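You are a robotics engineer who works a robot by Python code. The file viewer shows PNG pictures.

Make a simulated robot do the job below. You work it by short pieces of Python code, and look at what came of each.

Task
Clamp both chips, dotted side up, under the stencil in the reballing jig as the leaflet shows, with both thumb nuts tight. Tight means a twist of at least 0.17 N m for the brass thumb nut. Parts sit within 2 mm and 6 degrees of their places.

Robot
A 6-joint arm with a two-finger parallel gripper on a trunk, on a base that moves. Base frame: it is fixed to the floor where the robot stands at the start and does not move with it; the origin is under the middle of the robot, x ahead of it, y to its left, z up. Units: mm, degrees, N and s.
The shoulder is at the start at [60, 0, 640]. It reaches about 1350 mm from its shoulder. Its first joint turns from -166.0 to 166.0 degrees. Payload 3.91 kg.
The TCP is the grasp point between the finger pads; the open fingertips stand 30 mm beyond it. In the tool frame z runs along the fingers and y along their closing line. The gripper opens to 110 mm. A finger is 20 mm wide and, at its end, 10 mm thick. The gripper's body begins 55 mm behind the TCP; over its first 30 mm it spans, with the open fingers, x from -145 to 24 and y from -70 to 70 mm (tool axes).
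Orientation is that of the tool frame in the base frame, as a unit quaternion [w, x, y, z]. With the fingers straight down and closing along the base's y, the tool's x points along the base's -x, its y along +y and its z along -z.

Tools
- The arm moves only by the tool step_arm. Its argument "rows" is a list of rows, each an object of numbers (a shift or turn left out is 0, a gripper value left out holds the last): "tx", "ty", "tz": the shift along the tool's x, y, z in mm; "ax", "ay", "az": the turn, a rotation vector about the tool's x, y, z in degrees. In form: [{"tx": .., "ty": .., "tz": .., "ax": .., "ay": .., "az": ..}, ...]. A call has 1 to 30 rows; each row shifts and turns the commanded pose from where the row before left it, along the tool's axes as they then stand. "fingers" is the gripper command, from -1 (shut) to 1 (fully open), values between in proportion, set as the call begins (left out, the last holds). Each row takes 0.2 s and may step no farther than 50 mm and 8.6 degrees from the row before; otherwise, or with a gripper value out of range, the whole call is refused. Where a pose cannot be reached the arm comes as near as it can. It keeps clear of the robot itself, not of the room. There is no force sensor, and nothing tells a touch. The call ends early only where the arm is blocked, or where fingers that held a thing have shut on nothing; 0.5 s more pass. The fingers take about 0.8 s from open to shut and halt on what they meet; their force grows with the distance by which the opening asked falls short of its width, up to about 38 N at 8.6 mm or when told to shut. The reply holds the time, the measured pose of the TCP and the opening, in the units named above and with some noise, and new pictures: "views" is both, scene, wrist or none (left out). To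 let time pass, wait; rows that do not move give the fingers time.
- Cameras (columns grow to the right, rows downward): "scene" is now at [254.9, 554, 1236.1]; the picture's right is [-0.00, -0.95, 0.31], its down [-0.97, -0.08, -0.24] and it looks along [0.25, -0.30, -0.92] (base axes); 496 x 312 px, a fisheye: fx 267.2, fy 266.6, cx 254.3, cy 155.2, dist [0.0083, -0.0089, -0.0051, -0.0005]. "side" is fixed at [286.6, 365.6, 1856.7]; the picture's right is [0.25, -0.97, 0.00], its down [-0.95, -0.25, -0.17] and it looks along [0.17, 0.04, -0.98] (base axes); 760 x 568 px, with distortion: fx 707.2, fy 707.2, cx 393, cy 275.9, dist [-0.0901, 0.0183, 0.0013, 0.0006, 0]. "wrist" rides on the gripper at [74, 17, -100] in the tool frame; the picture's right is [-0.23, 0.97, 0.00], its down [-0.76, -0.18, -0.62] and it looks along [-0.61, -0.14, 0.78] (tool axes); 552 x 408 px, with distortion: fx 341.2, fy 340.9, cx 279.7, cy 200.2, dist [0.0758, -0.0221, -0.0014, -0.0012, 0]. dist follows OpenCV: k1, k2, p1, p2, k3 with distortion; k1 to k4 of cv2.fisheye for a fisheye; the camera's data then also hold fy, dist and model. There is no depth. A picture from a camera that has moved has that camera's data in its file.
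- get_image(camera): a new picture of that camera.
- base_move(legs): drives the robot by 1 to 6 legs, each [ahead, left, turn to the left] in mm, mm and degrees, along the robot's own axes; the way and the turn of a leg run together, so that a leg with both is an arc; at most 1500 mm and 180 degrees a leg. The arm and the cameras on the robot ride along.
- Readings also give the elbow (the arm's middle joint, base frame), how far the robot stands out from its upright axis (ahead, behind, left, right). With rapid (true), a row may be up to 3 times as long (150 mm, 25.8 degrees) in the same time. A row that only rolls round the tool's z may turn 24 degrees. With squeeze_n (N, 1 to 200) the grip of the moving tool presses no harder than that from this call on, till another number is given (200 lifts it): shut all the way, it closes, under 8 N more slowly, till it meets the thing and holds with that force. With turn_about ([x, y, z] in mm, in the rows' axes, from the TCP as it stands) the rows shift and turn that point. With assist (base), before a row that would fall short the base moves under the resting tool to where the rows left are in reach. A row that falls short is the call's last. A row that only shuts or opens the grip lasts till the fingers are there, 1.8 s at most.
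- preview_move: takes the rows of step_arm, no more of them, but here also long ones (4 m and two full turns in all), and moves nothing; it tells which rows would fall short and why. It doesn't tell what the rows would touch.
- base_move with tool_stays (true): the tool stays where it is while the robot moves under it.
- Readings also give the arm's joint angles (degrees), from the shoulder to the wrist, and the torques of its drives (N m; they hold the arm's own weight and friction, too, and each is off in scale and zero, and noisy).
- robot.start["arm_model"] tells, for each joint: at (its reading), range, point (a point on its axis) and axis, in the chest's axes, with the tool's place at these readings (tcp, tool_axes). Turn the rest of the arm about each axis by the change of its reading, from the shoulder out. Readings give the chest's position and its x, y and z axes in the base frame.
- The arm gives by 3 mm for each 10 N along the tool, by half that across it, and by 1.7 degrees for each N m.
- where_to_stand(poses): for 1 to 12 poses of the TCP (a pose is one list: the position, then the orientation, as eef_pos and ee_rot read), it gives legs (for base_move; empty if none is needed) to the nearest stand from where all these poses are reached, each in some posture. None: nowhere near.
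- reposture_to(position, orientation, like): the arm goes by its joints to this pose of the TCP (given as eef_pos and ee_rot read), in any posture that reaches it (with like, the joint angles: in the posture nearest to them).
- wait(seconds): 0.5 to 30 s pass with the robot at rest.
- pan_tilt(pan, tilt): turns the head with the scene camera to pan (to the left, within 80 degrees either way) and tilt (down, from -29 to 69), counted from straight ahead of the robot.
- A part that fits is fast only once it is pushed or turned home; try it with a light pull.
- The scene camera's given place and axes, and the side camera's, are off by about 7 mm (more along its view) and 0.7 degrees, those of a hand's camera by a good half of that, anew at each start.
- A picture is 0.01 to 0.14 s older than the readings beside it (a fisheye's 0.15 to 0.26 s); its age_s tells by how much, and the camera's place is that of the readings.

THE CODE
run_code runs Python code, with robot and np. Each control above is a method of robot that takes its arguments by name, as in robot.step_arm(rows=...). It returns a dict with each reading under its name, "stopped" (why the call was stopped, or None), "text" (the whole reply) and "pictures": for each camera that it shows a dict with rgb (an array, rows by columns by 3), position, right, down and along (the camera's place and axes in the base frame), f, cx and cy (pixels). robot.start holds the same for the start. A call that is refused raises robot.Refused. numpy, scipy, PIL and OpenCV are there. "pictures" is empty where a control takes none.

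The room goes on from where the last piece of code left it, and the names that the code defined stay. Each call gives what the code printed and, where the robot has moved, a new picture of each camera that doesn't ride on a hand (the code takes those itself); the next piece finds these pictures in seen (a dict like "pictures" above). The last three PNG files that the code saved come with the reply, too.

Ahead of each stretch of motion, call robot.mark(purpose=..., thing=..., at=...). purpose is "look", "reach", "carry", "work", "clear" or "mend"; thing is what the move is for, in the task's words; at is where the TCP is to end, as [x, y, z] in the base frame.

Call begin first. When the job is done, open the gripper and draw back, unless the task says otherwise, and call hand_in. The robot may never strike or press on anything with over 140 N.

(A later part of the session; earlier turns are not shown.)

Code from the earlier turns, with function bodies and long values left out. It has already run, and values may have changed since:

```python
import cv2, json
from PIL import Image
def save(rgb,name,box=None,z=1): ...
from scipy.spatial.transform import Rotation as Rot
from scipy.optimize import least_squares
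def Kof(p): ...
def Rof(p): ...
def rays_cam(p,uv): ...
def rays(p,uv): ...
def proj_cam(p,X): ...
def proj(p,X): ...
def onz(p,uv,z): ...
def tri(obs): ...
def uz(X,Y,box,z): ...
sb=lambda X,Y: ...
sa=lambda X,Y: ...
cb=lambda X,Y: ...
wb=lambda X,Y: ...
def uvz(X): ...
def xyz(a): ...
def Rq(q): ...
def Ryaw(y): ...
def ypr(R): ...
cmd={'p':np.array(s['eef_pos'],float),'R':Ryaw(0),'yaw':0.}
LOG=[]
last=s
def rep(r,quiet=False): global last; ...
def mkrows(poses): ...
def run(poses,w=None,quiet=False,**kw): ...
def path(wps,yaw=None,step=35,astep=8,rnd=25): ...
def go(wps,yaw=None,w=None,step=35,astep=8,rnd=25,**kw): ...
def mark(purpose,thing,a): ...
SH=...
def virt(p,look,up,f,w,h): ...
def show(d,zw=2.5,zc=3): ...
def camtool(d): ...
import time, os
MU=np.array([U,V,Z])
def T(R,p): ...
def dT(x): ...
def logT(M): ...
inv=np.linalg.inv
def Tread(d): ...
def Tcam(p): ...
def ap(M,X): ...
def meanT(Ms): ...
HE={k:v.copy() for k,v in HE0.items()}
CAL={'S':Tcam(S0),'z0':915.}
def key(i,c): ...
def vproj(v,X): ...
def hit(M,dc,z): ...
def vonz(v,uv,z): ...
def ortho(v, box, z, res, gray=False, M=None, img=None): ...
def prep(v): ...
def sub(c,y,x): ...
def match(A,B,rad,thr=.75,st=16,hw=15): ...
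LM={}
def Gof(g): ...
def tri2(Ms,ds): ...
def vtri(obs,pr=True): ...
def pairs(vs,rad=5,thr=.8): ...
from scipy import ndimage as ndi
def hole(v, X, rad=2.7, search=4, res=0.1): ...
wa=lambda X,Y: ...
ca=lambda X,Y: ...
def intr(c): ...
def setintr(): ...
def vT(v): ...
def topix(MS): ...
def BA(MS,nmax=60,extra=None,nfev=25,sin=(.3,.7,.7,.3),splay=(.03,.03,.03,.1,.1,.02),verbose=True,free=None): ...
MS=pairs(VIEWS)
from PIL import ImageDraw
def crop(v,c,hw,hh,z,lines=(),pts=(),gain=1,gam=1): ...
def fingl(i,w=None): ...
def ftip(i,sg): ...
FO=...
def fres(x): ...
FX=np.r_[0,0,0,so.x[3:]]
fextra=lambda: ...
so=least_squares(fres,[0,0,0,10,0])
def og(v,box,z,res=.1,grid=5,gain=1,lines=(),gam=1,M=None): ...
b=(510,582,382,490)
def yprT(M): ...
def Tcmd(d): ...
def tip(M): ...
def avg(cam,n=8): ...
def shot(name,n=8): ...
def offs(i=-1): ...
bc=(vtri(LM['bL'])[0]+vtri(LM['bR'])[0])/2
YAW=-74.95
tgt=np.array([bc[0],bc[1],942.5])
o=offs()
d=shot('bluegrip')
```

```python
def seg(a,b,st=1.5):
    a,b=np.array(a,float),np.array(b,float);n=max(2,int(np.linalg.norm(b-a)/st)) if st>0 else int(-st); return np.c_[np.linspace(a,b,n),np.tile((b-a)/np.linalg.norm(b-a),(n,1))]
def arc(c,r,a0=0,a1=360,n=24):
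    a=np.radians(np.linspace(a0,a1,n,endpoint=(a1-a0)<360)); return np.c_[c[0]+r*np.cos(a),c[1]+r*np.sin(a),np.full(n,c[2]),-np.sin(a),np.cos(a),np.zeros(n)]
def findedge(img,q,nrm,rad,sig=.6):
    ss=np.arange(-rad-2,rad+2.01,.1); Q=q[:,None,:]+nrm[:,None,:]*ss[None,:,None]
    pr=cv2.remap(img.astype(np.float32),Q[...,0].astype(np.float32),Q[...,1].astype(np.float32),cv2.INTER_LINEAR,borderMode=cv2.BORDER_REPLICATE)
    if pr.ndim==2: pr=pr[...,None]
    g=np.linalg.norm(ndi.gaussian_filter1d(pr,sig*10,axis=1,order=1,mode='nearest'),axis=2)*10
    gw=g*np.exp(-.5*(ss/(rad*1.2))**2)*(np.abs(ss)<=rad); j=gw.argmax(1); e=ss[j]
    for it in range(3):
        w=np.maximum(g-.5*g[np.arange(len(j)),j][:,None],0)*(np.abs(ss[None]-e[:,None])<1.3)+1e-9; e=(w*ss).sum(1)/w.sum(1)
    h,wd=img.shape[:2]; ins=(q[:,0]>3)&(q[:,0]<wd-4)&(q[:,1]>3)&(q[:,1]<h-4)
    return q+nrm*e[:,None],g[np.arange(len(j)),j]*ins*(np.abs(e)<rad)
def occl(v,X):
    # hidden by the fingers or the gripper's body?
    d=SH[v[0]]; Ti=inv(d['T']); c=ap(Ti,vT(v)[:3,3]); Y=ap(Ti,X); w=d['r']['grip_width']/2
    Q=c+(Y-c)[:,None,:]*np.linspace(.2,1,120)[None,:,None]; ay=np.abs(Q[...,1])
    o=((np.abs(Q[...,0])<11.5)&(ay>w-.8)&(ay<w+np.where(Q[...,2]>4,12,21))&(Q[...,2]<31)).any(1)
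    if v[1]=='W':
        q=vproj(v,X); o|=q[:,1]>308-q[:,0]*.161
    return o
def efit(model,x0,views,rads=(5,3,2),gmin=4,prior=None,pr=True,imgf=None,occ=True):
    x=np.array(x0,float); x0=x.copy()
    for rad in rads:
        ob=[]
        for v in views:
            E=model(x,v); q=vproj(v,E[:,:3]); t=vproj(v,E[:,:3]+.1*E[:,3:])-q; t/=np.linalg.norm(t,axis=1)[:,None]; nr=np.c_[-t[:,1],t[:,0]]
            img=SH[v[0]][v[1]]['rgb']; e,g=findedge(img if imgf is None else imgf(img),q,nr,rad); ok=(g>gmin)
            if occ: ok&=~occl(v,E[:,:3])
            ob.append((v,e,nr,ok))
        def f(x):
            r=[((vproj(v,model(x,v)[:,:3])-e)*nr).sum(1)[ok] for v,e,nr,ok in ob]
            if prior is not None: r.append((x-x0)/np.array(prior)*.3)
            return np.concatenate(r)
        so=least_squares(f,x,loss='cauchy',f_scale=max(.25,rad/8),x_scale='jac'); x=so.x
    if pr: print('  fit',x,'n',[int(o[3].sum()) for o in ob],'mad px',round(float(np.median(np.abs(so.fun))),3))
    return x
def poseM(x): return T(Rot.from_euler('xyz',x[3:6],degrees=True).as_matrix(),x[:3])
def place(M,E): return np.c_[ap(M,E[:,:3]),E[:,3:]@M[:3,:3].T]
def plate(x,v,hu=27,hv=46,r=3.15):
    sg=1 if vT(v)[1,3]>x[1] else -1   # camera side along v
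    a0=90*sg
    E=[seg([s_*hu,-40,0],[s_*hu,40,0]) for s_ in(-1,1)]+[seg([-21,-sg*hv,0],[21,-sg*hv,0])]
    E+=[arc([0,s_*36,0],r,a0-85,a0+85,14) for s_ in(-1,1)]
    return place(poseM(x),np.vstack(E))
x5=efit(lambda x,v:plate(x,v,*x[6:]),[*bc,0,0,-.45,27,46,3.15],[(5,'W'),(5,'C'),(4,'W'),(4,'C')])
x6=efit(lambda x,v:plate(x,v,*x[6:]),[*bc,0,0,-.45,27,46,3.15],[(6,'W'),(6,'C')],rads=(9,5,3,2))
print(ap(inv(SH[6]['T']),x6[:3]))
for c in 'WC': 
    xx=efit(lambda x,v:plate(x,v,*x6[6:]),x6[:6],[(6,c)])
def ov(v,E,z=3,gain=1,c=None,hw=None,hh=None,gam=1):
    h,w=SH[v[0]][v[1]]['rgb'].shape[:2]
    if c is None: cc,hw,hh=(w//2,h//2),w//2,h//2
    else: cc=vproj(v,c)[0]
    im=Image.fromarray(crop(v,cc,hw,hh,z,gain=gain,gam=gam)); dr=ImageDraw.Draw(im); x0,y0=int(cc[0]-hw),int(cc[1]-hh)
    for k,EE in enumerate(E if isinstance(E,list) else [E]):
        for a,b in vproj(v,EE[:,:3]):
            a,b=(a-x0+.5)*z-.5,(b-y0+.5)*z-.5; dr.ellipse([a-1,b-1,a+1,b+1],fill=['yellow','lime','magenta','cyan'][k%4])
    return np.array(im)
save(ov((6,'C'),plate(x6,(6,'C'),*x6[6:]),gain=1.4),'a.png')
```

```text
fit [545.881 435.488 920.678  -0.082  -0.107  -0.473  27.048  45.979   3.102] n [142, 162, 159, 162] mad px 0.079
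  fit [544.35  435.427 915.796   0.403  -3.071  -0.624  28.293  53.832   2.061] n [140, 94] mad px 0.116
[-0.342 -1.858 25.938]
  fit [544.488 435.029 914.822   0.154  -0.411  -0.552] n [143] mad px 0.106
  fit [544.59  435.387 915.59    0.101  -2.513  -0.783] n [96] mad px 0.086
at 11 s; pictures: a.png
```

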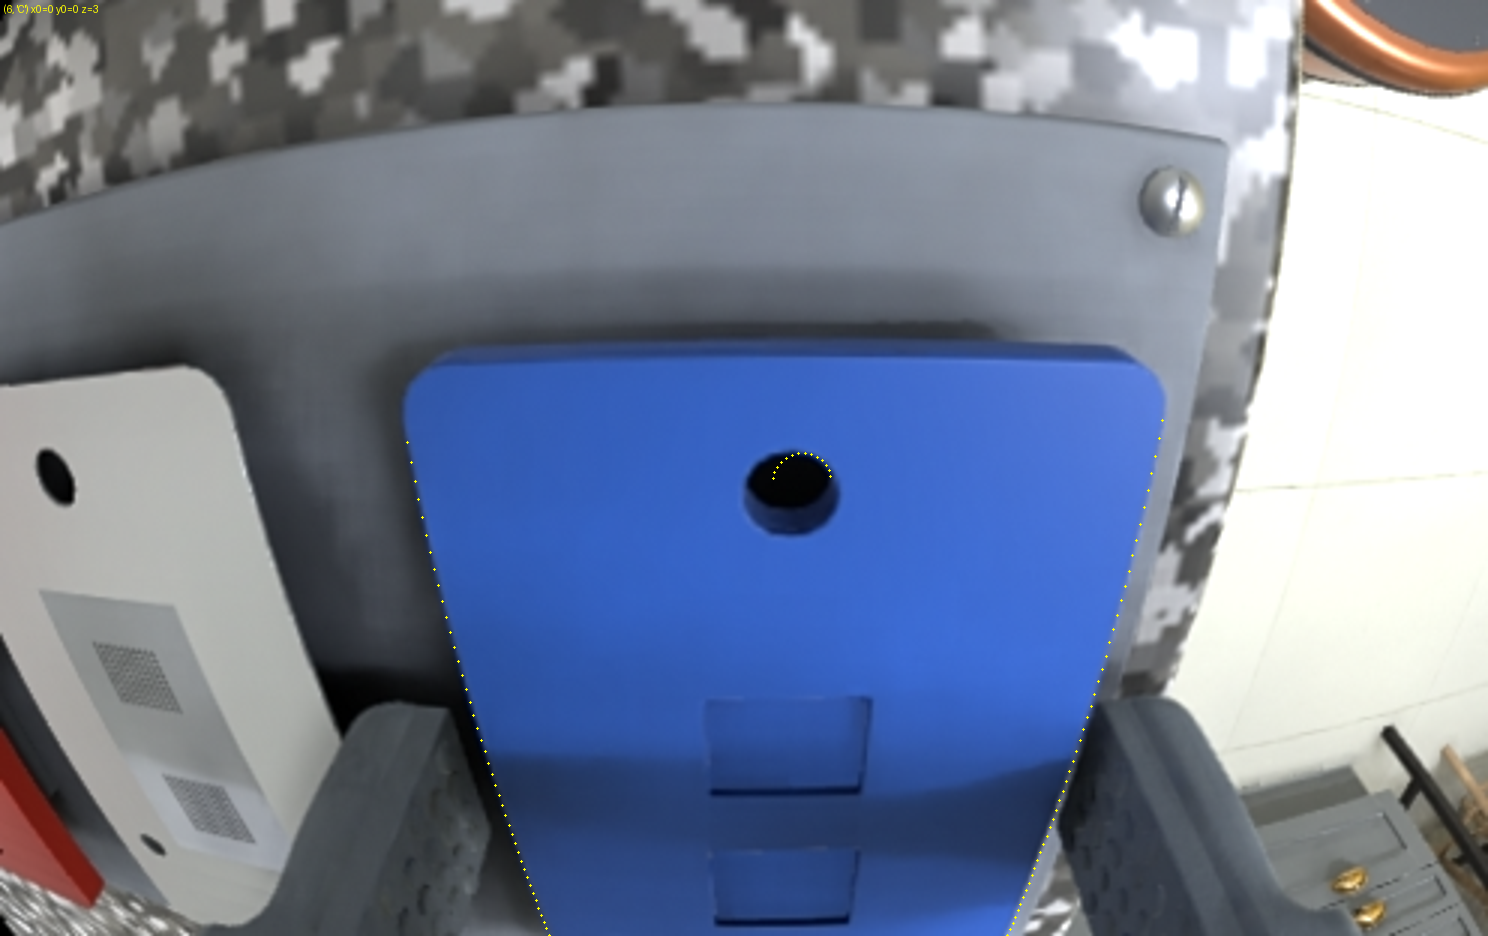

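```python
w2=lambda X,Y: uz(X,Y,(0,0),2); c25=lambda X,Y: uz(X,Y,(0,0),2.5)
print('bR',vtri([((6,'W'),w2(594,446)),((6,'C'),ca(791,493))]))
print('sR',vtri([((6,'W'),w2(904,384)),((6,'C'),ca(56,477))]))
print('sL',vtri([((6,'W'),w2(942,37)),((6,'C'),ca(153,844))]))
print('bL',vonz((6,'W'),w2(512,155),920.6))
x6=efit(plate,[544.4,435.5,920.6,0,0,-.5],[(6,'W'),(6,'C')],rads=(5,3,2),prior=(5,5,2,.5,.5,2))
print(ap(inv(SH[6]['T']),x6[:3]))
save(ov((6,'C'),plate(x6,(6,'C')),gain=1.4,z=2),'a.png');save(ov((6,'W'),plate(x6,(6,'W')),z=2),'b.png')
PK={}
def refs(vs):
    for v in vs:
        if v not in PK: PK[v]=prep(v)
    return [PK[v] for v in vs]
REF=[(0,'S'),(1,'C'),(3,'C'),(3,'W'),(4,'W'),(4,'C'),(5,'C'),(5,'W')]
ms=[m for c in 'WC' for B in [prep((6,c))] for m in (match(A,B,10,.8,st=10) for A in refs(REF)) if m]
for m in ms: print(m['a'],m['b'],len(m['s']),m['sh'])
```

```text
bR (array([544.898, 398.519, 919.237]), [[-0.03, 0.01], [-0.01, -0.0]])
sR (array([616.471, 398.217, 914.826]), [[-3.34, -2.19], [-0.78, -0.08]])
sL (array([631.691, 461.266, 911.396]), [[33.41, 14.85], [13.42, 1.72]])
bL [[545.607 471.433 920.6  ]]
  fit [545.657 434.545 919.643   0.138   4.814  -0.72 ] n [156, 84] mad px 0.203
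[-1.204 -0.562 22.082]
(0, 'S') (6, 'W') 21 [ 0.683 -0.313]
(1, 'C') (6, 'W') 21 [ 0.627 -0.336]
(3, 'C') (6, 'W') 21 [ 0.645 -0.326]
(3, 'W') (6, 'W') 21 [ 0.665 -0.222]
(4, 'W') (6, 'W') 21 [ 0.622 -0.304]
(4, 'C') (6, 'W') 5 [ 0.916 -0.035]
(5, 'C') (6, 'W') 4 [ 0.997 -0.059]
(5, 'W') (6, 'W') 21 [ 0.622 -0.274]
at 11 s; pictures: a.png, b.png
```

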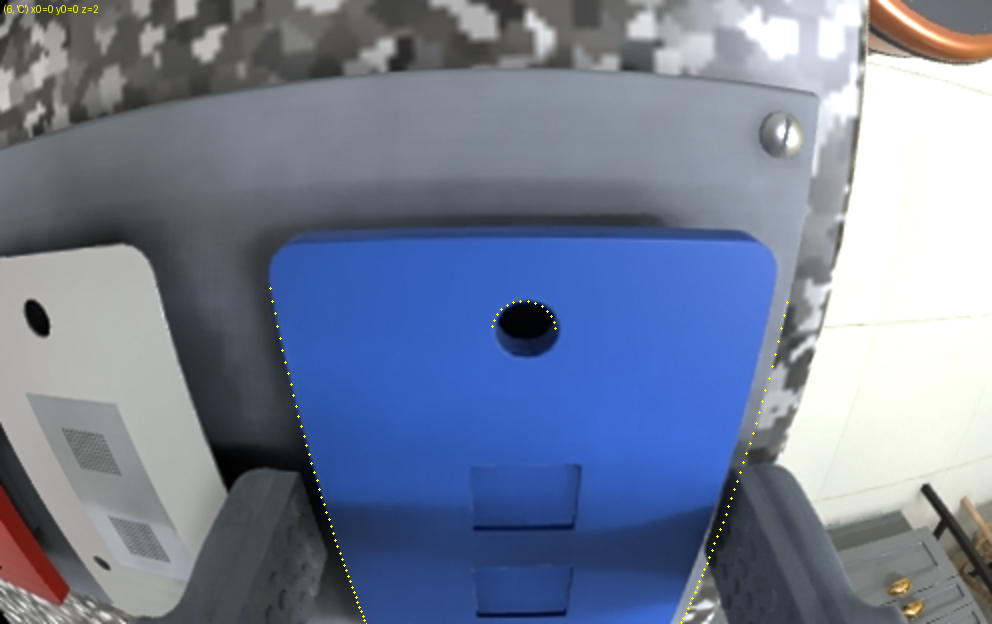

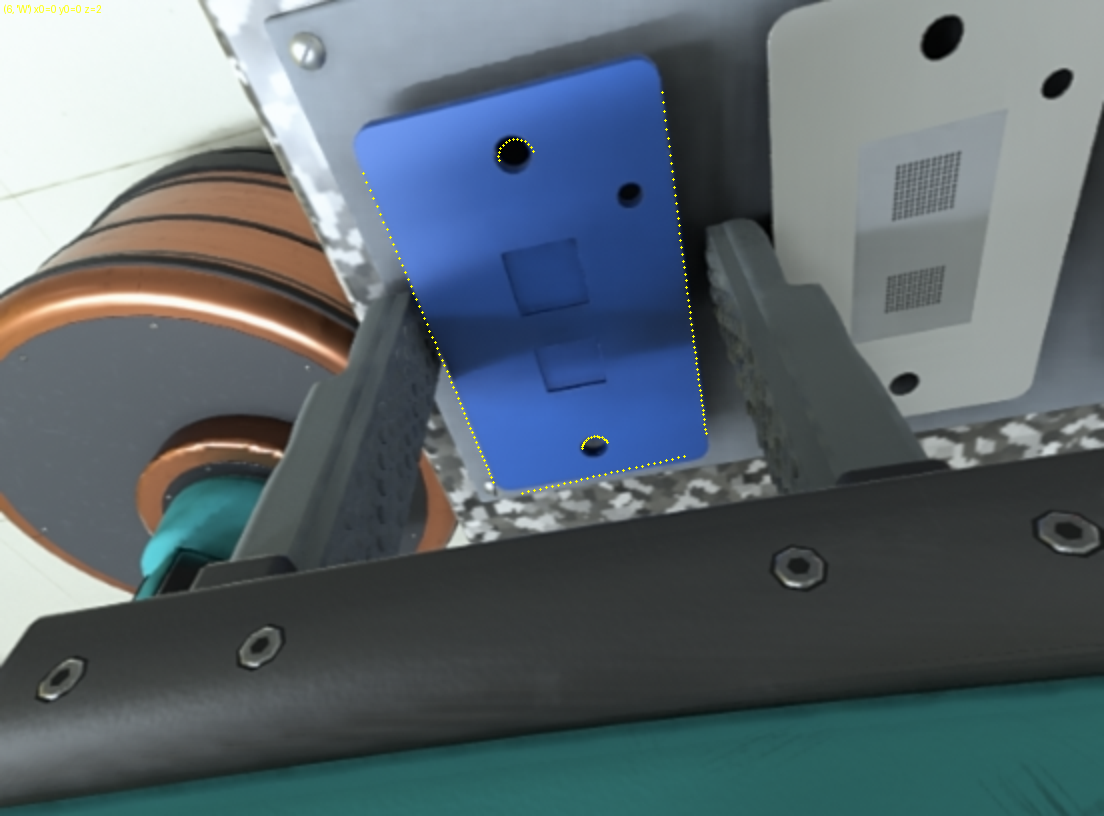

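```python
blue=lambda im: im[...,2]-(im[...,0]+im[...,1])/2
x5=efit(lambda x,v:plate(x,v,*x[6:]),[*bc,0,0,-.45,27,46,3.15],[(5,'W'),(5,'C')],imgf=blue)
x6=efit(plate,[545,435,919.3,0,0,-.5],[(6,'W'),(6,'C')],rads=(8,5,3,2),imgf=blue)
x6=efit(plate,x6,[(6,'W'),(6,'C')],rads=(1.5,))
print(ap(inv(SH[6]['T']),x6[:3]))
for c in 'WC': efit(plate,x6,[(6,c)],rads=(1.5,))
efit(lambda x,v:plate(x,v,*x[6:]),[*x6,27,46,3.15],[(6,'W'),(6,'C')],rads=(1.5,))
```

```text
fit [545.869 435.446 920.763   0.017  -0.209  -0.446  27.05   45.923   3.062] n [142, 162] mad px 0.057
  fit [545.597 434.733 919.464   0.315   4.213  -0.622] n [157, 55] mad px 0.112
  fit [545.648 434.591 919.609   0.151   4.717  -0.71 ] n [146, 72] mad px 0.202
[-1.158 -0.572 22.116]
  fit [545.334 435.439 920.607   0.23   -0.391  -0.584] n [145] mad px 0.08
  fit [545.258 434.494 919.902   0.539   3.814  -0.522] n [78] mad px 0.083
  fit [545.84  434.668 920.019   0.309   5.617  -0.624  26.849  45.78    3.362] n [145, 78] mad px 0.137
at 11 s; pictures: none, as the robot has not moved
```

```python
xw=efit(plate,[545.3,435.4,920.6,0,0,-.5],[(6,'W')],rads=(2,1.5,),prior=(5,5,5,.2,.2,2))
save(np.vstack([ov((6,'C'),plate(xw,(6,'C')),gain=1.4,z=2),ov((5,'C'),plate(x5[:6],(5,'C')),gain=1.4,z=2)]),'a.png')
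save(np.vstack([np.hstack([crop((i,'C'),vproj((i,'C'),ftip(i,sg))[0],45,42,8,fingl(i),gain=1.8) for sg in(1,-1)]) for i in (5,6)]),'b.png')
save(np.vstack([og((6,c),(510,582,370,490),920.6,gain=1.2) for c in 'WC']),'c.png')
print(SH[6]['r']['head pan, tilt']);camtool(SH[6])
```

```text
fit [545.355 435.559 920.577   0.074  -0.14   -0.547] n [161] mad px 0.079
[-0.1, 26.1]
bluegrip C [-64.515   0.325 -31.427] [-0.    -1.    -0.002  0.898  0.001 -0.439  0.439 -0.002  0.898]
bluegrip W [  72.559   17.76  -101.631] [-0.227  0.974 -0.001 -0.761 -0.178 -0.624 -0.608 -0.141  0.781]
at 11 s; pictures: a.png, b.png, c.png
```

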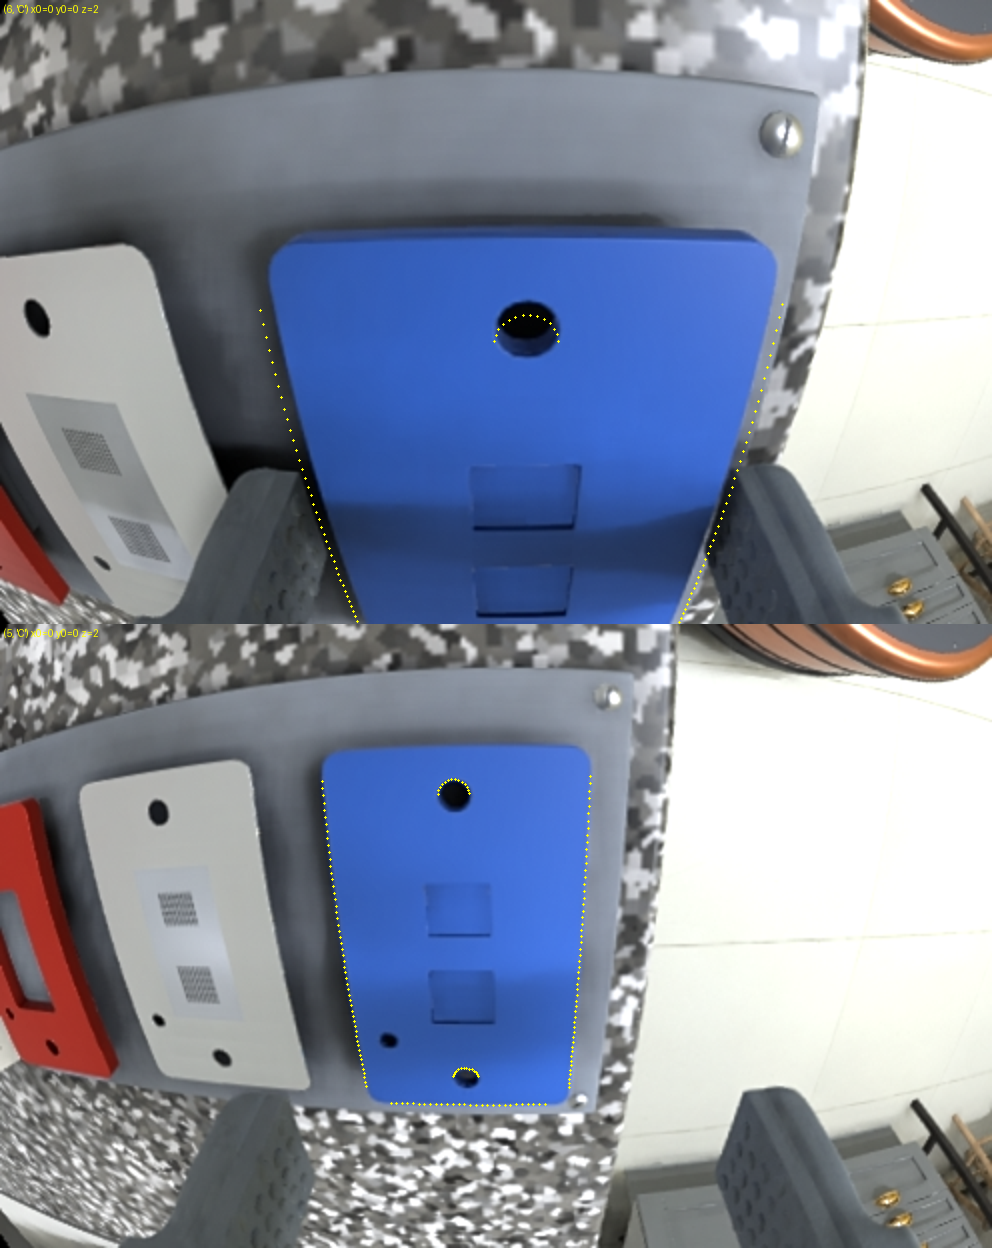

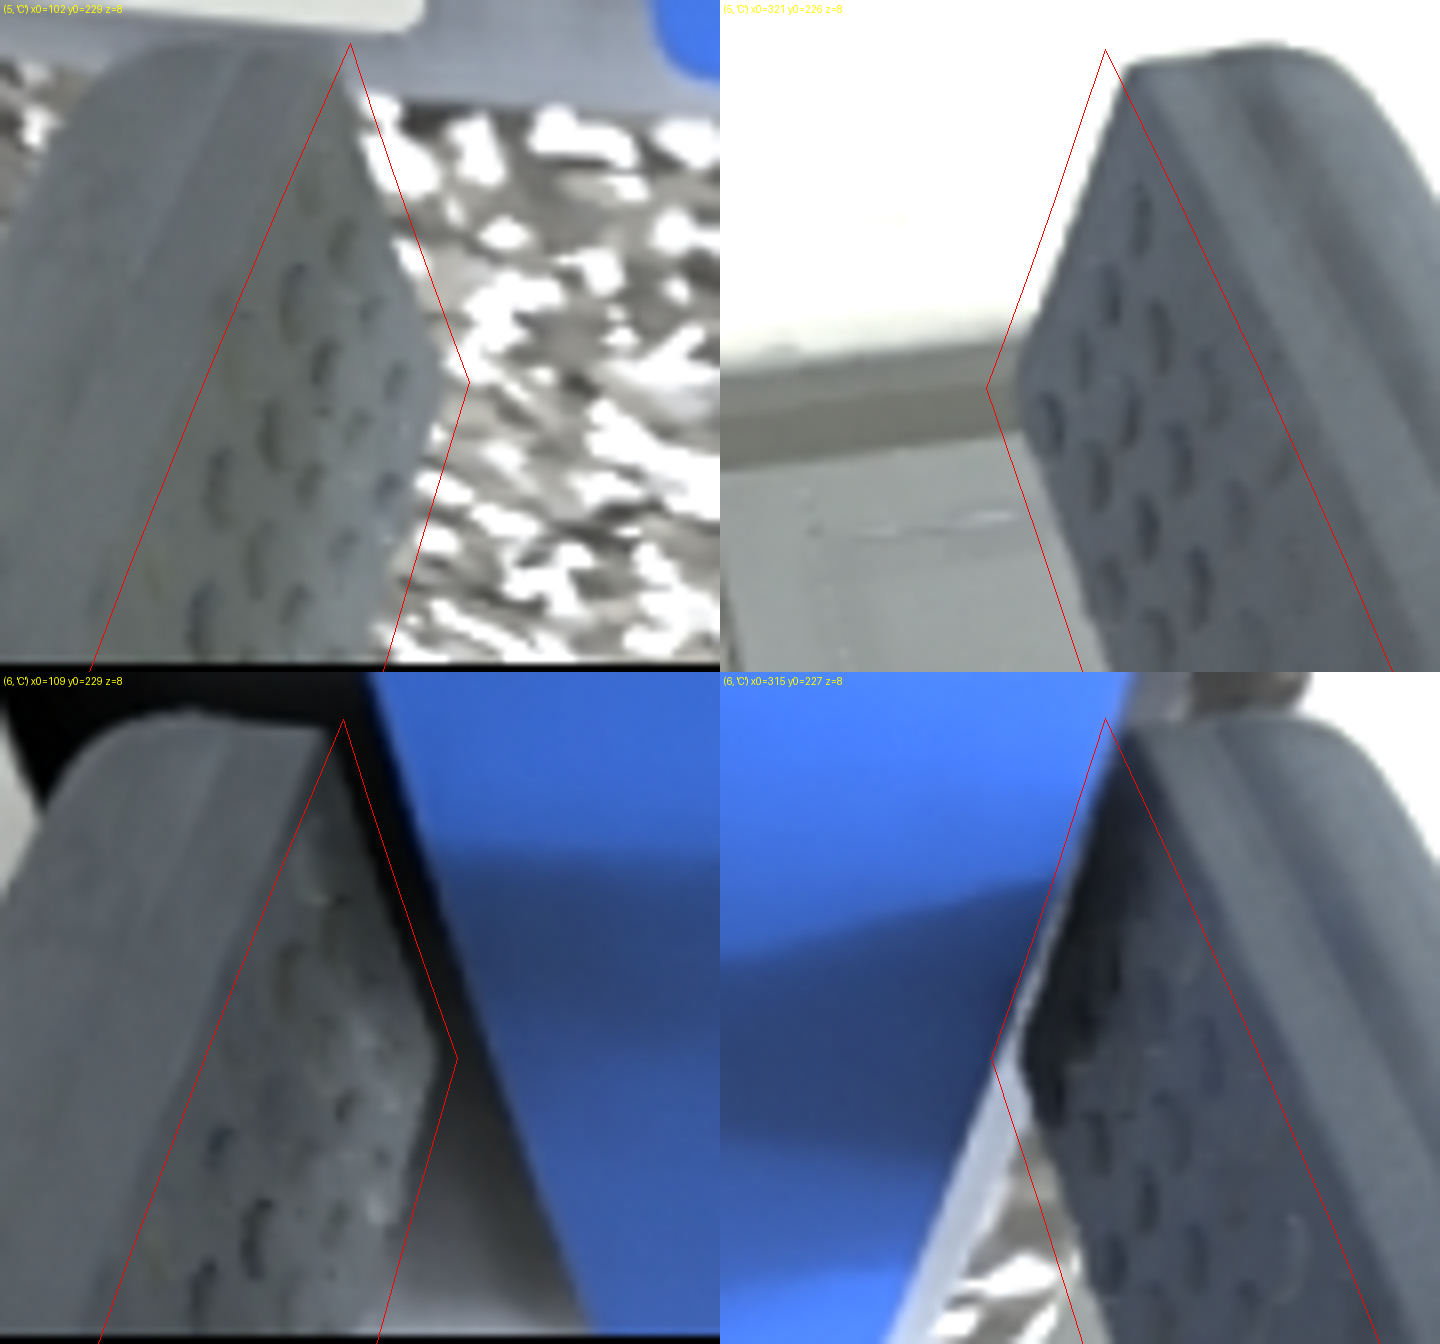

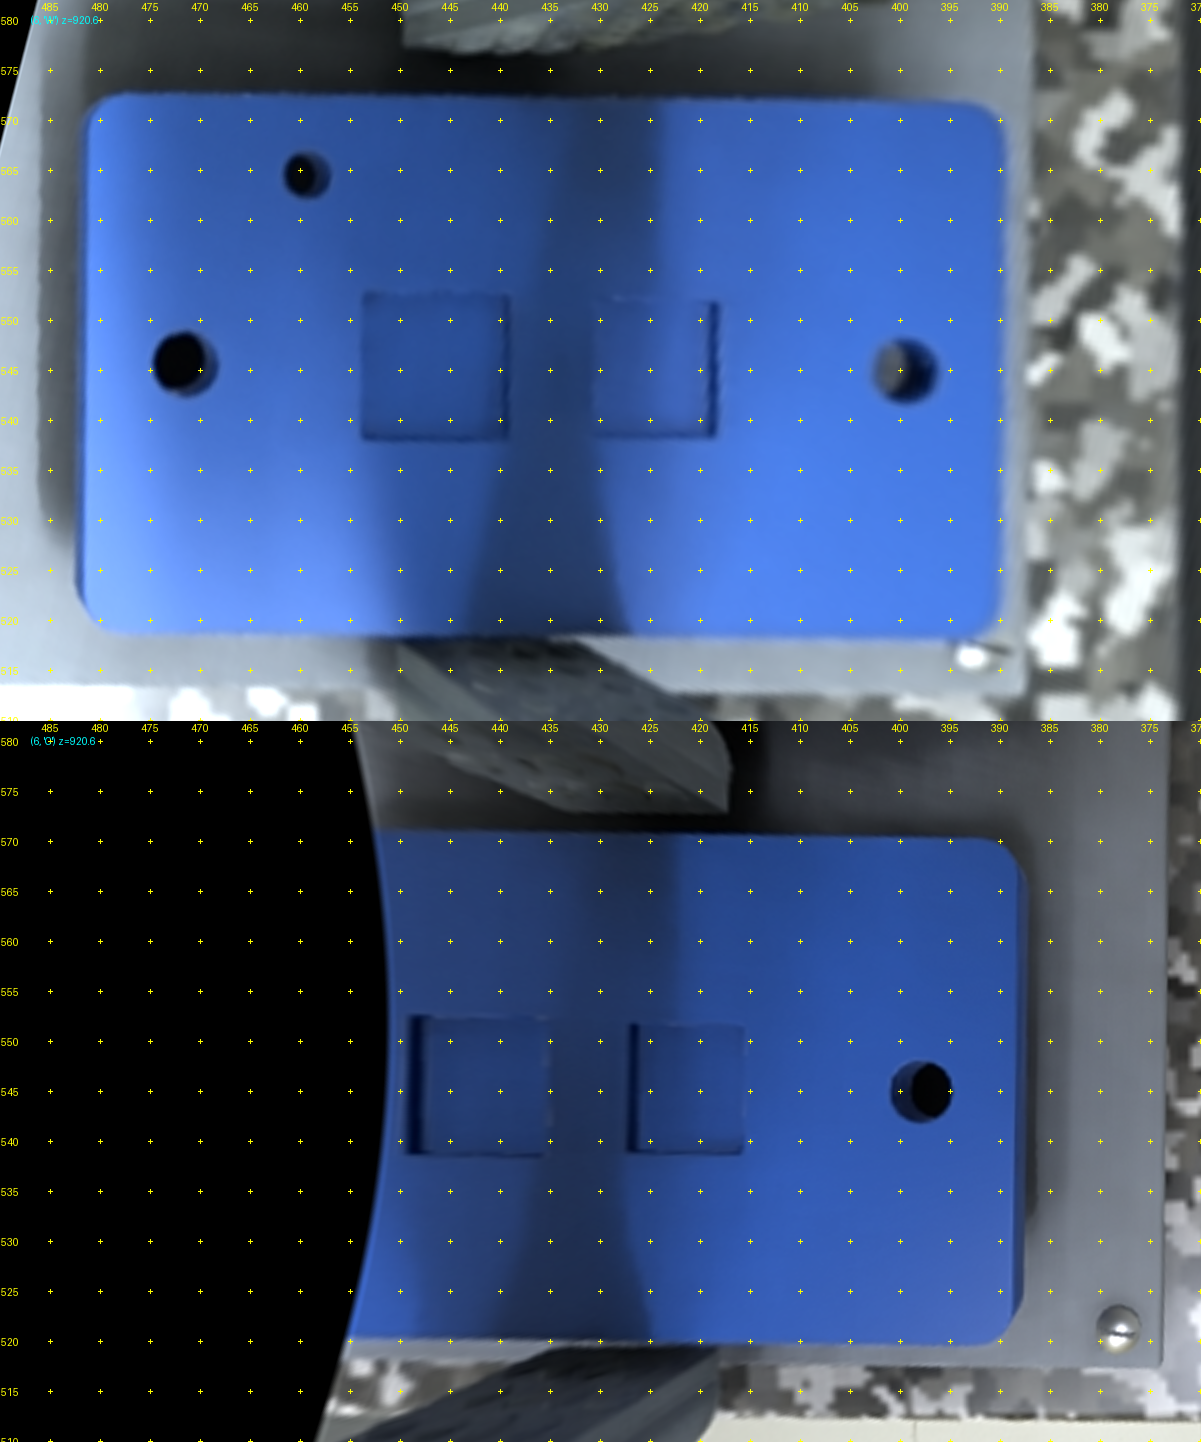

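```python
def shot(name,n=8,wait=True):
    if wait: rep(robot.wait(seconds=.5))
    d=dict(name=name,S=avg('side',1),W=avg('wrist',n),C=avg('scene',n),r={k:v for k,v in last.items() if k!='pictures'},cp=cmd['p'].copy(),cR=cmd['R'].copy())
    d['T']=Gof(CAL['g'])@Tread(d); d['play']=np.zeros(6)
    SH.append(d); print('shot',len(SH)-1,name); return d
d=shot('bluegrip2')
for c in 'WC': xx=efit(plate,xw,[(7,c)],rads=(8,5,3,1.5),prior=(5,5,5,.2,.2,2),imgf=blue)
save(np.vstack([og((7,c),(510,582,370,490),920.6,gain=1.2) for c in 'WC']),'c.png')
```

```text
t 11.6 stop None uvz [547.592 436.228 941.2  ] err [-0.874  1.044 -0.144] ypr [-75.137  -0.138   0.183] w 61.9
   q [-58.3, 7.0, 0.0, 95.5, 0.2, 77.5, 133.4] tau [-0.35, -34.15, -0.49, -24.87, -0.16, 0.14, -0.05]
shot 7 bluegrip2
  fit [547.173 435.686 920.193   0.187  -0.204  -0.568] n [162] mad px 0.054
  fit [546.585 435.911 920.352   0.069  -0.15   -0.639] n [86] mad px 0.072
at 12 s; pictures: scene, side, c.png
```

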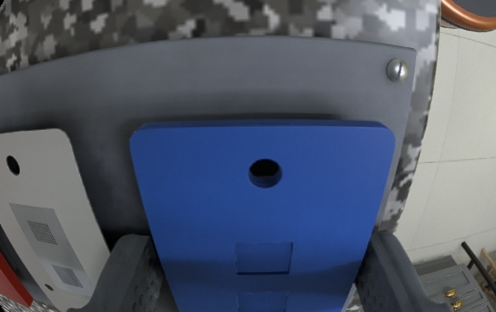

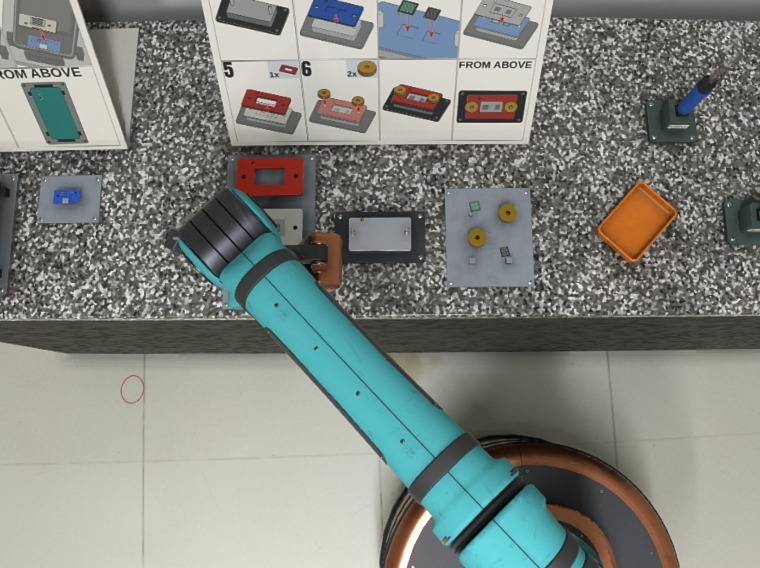

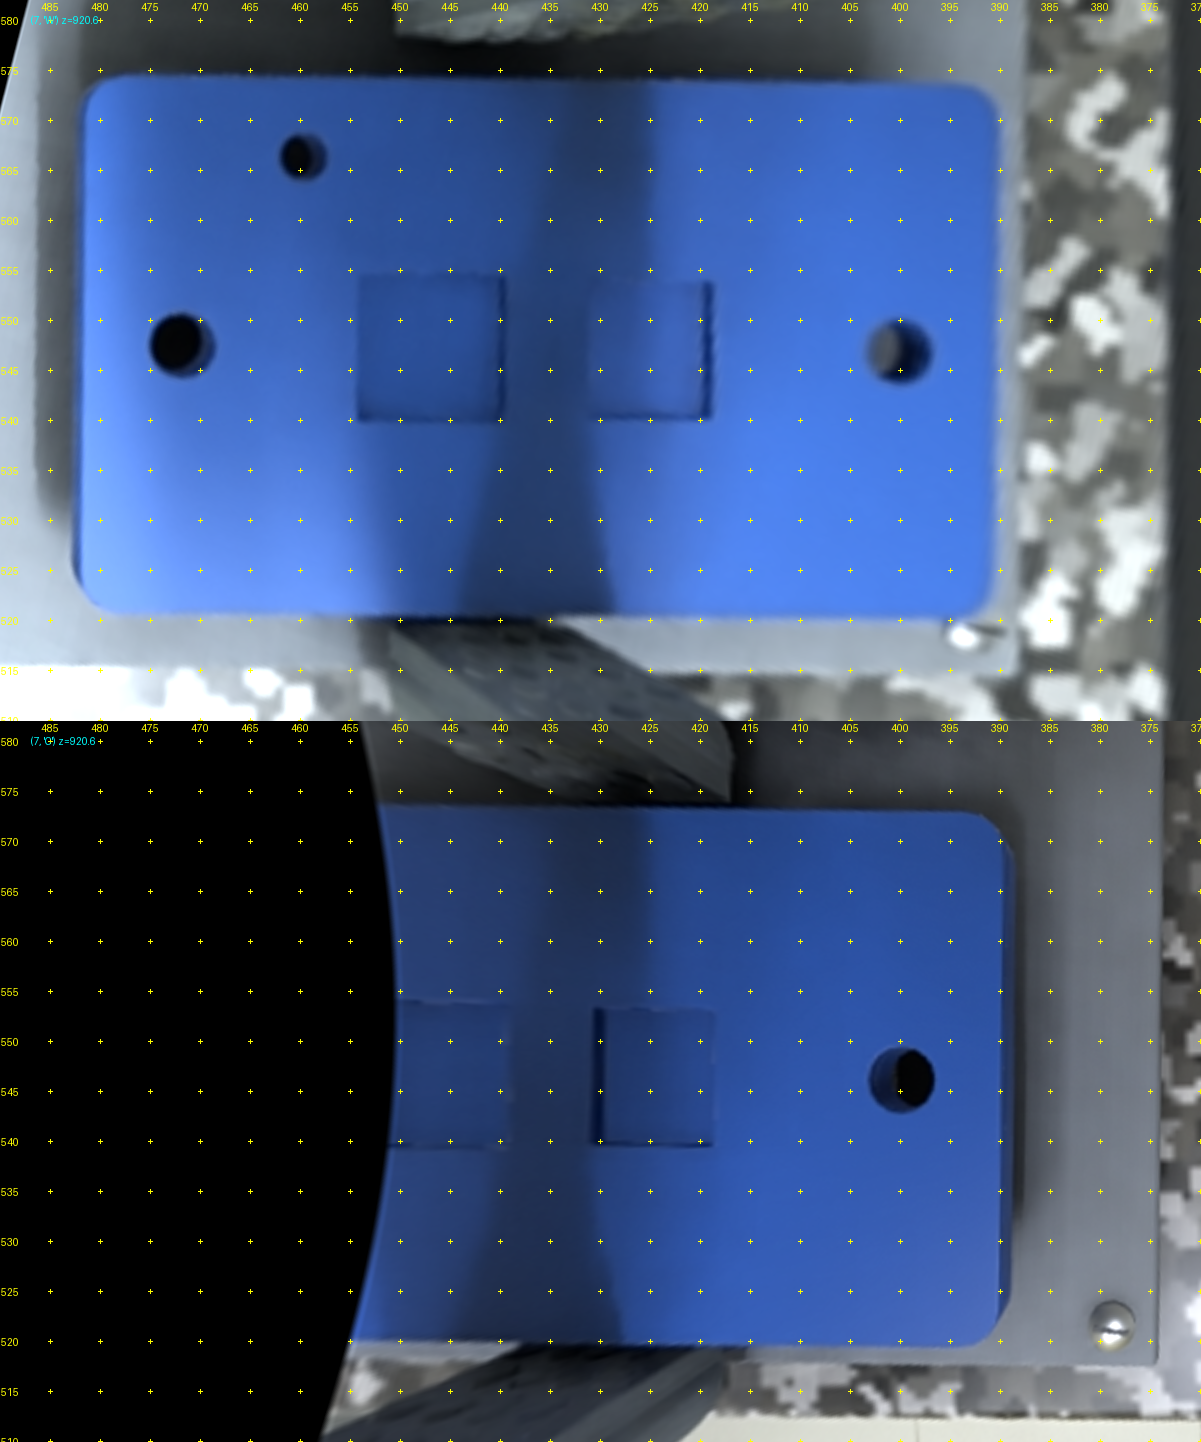

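```python
for l in LOG[-4:]: print(l[0]['robot x, y, heading'],l[0]['chest position'],l[0]['chest axes'][2],l[0]['eef_pos'])
def grip(w,**kw): return run([(cmd['p'],cmd['R'])],w,**kw)
grip(0,squeeze_n=18)
b=(565,650,210,355)
save(np.vstack([og(v,b,926,res=.15,grid=10,gain=1.2) for v in [(0,'S'),(1,'C'),(0,'C')]]),'a.png')
print('studL top',vtri([((0,'S'),sa(198,359)),((1,'C'),ca(170,691)),((0,'C'),cb(740,227))]))
print('studR top',vtri([((0,'S'),sa(519,356)),((1,'C'),ca(196,437)),((0,'C'),cb(960,224)),((1,'W'),wa(956,541))]))
print('studL base',vtri([((0,'S'),sa(200,386)),((1,'C'),ca(198,693)),((0,'C'),cb(718,265))]))
print('studR base',vtri([((0,'S'),sa(519,384)),((1,'C'),ca(223,460)),((0,'C'),cb(935,262)),((1,'W'),wa(946,510))]))
```

```text
[0.9, -1.6, -0.1] [61.1, 1.2, 640.3] [0.0022, 0.0022, 1.0] [396.0, 567.8, 1056.3]
[0.9, -1.6, -0.1] [61.1, 1.2, 640.3] [0.0023, 0.0022, 1.0] [396.9, 568.0, 1001.4]
[0.9, -1.6, -0.1] [61.2, 1.3, 640.3] [0.0024, 0.0023, 1.0] [410.1, 565.9, 941.7]
[0.9, -1.6, -0.1] [61.2, 1.2, 640.3] [0.0024, 0.0023, 1.0] [411.1, 566.7, 941.2]
t 12.7 stop None uvz [547.18  436.238 942.   ] err [-1.286  1.055  0.656] ypr [-75.137  -0.16    0.023] w 53.5
   q [-58.3, 7.0, 0.0, 95.4, 0.1, 77.6, 133.4] tau [0.62, -33.05, -0.68, -23.02, -0.12, 0.17, -0.1]
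studL top (array([604.457, 318.514, 946.302]), [[-0.24, 0.94], [0.45, -0.28], [-0.48, -0.78]])
studR top (array([604.015, 246.596, 946.274]), [[0.69, 0.98], [0.44, 0.22], [0.2, -0.53], [0.62, -0.22]])
studL base (array([603.282, 319.309, 927.731]), [[-0.43, 0.72], [0.02, -0.11], [-0.11, -0.12]])
studR base (array([602.935, 247.401, 925.739]), [[-0.22, 0.88], [-0.32, -0.38], [-0.56, -0.0], [-0.74, 0.12]])
at 13 s; pictures: scene, side, a.png
```

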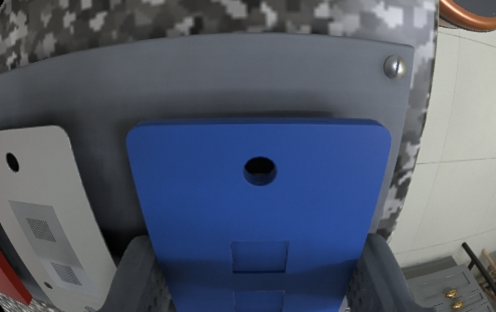

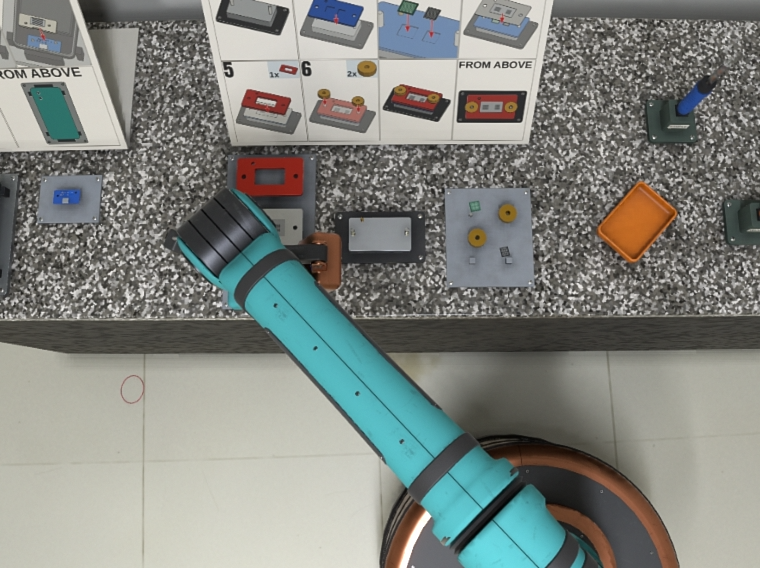

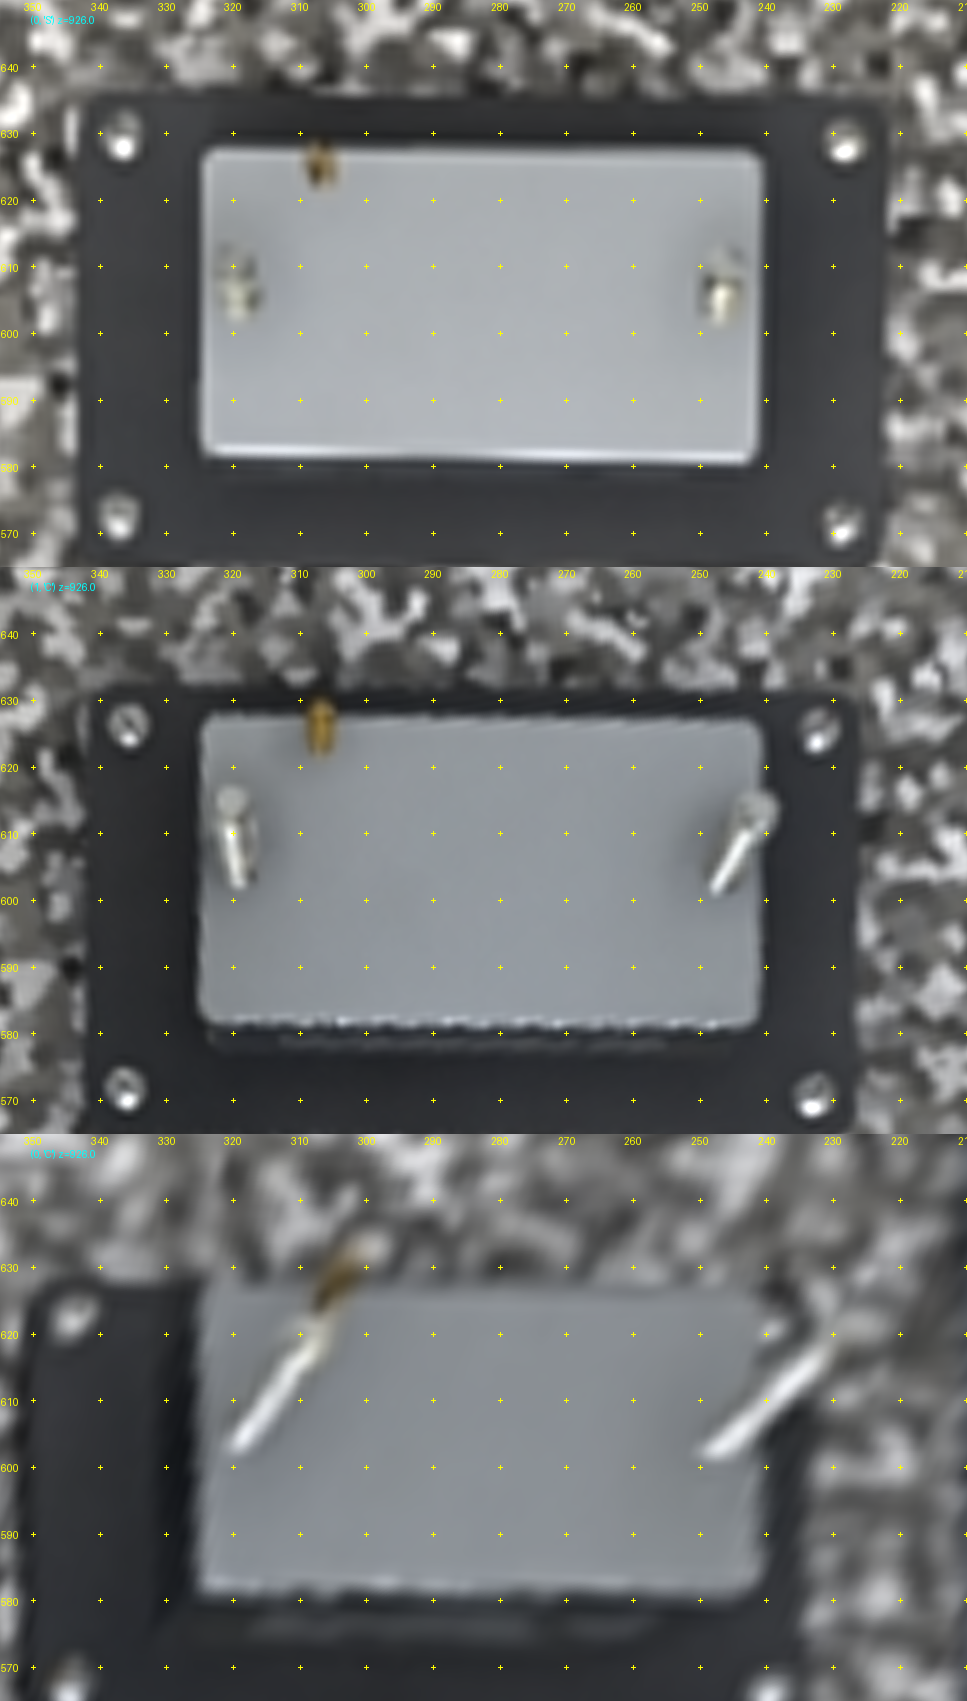

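```python
def cu(): return uvz(cmd['p'])
o=np.array([-2.2,.5,0.])
mark('carry','blue plate',[604.4,282.8,951.5])
c0=cu()
go([c0+[0,0,60],np.array([578,352,1025])-o],step=25,rnd=35)
d=shot('carry_mid'); A=[ov((len(SH)-1,c),[],z=2,gain=1.2) for c in 'WC']
go([np.array([604.4,282.8,1025])-o],step=25)
d=shot('jig_hover'); B=[ov((len(SH)-1,c),[],z=2,gain=1.2) for c in 'WC']
save(np.vstack([A[0][:600],B[0][:600]]),'a.png',None,1.2); save(np.vstack([A[1],B[1]]),'b.png',None,1.3)
```

```text
t 14.7 stop None uvz [ 579.097  352.254 1024.4  ] err [-1.103  0.754 -0.6  ] ypr [-75.137  -0.16    0.023] w 53.5
   q [-50.9, 3.8, 0.0, 90.5, 0.1, 85.7, 126.0] tau [-0.54, -31.12, -0.82, -25.32, -0.17, 0.3, -0.05]
t 15.2 stop None uvz [ 578.712  352.361 1024.8  ] err [-1.488  0.861 -0.2  ] ypr [-75.137  -0.16    0.023] w 53.5
   q [-50.9, 3.8, 0.0, 90.5, 0.1, 85.8, 126.0] tau [-0.4, -30.88, -0.84, -24.71, -0.1, 0.13, -0.07]
shot 8 carry_mid
t 16.6 stop None uvz [ 604.997  282.496 1026.6  ] err [-1.603  0.196  1.6  ] ypr [-75.137  -0.16    0.023] w 53.5
   q [-44.2, 2.3, 0.0, 92.1, 0.0, 85.6, 119.3] tau [-0.47, -29.17, -0.71, -24.97, -0.1, 0.01, -0.06]
t 17.1 stop None uvz [ 604.997  282.496 1026.5  ] err [-1.603  0.196  1.5  ] ypr [-75.137  -0.16    0.023] w 53.5
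   q [-44.2, 2.4, 0.0, 92.1, 0.0, 85.6, 119.3] tau [-0.5, -28.83, -0.93, -24.83, -0.12, 0.14, -0.13]
shot 9 jig_hover
at 17 s; pictures: scene, side, a.png, b.png
```

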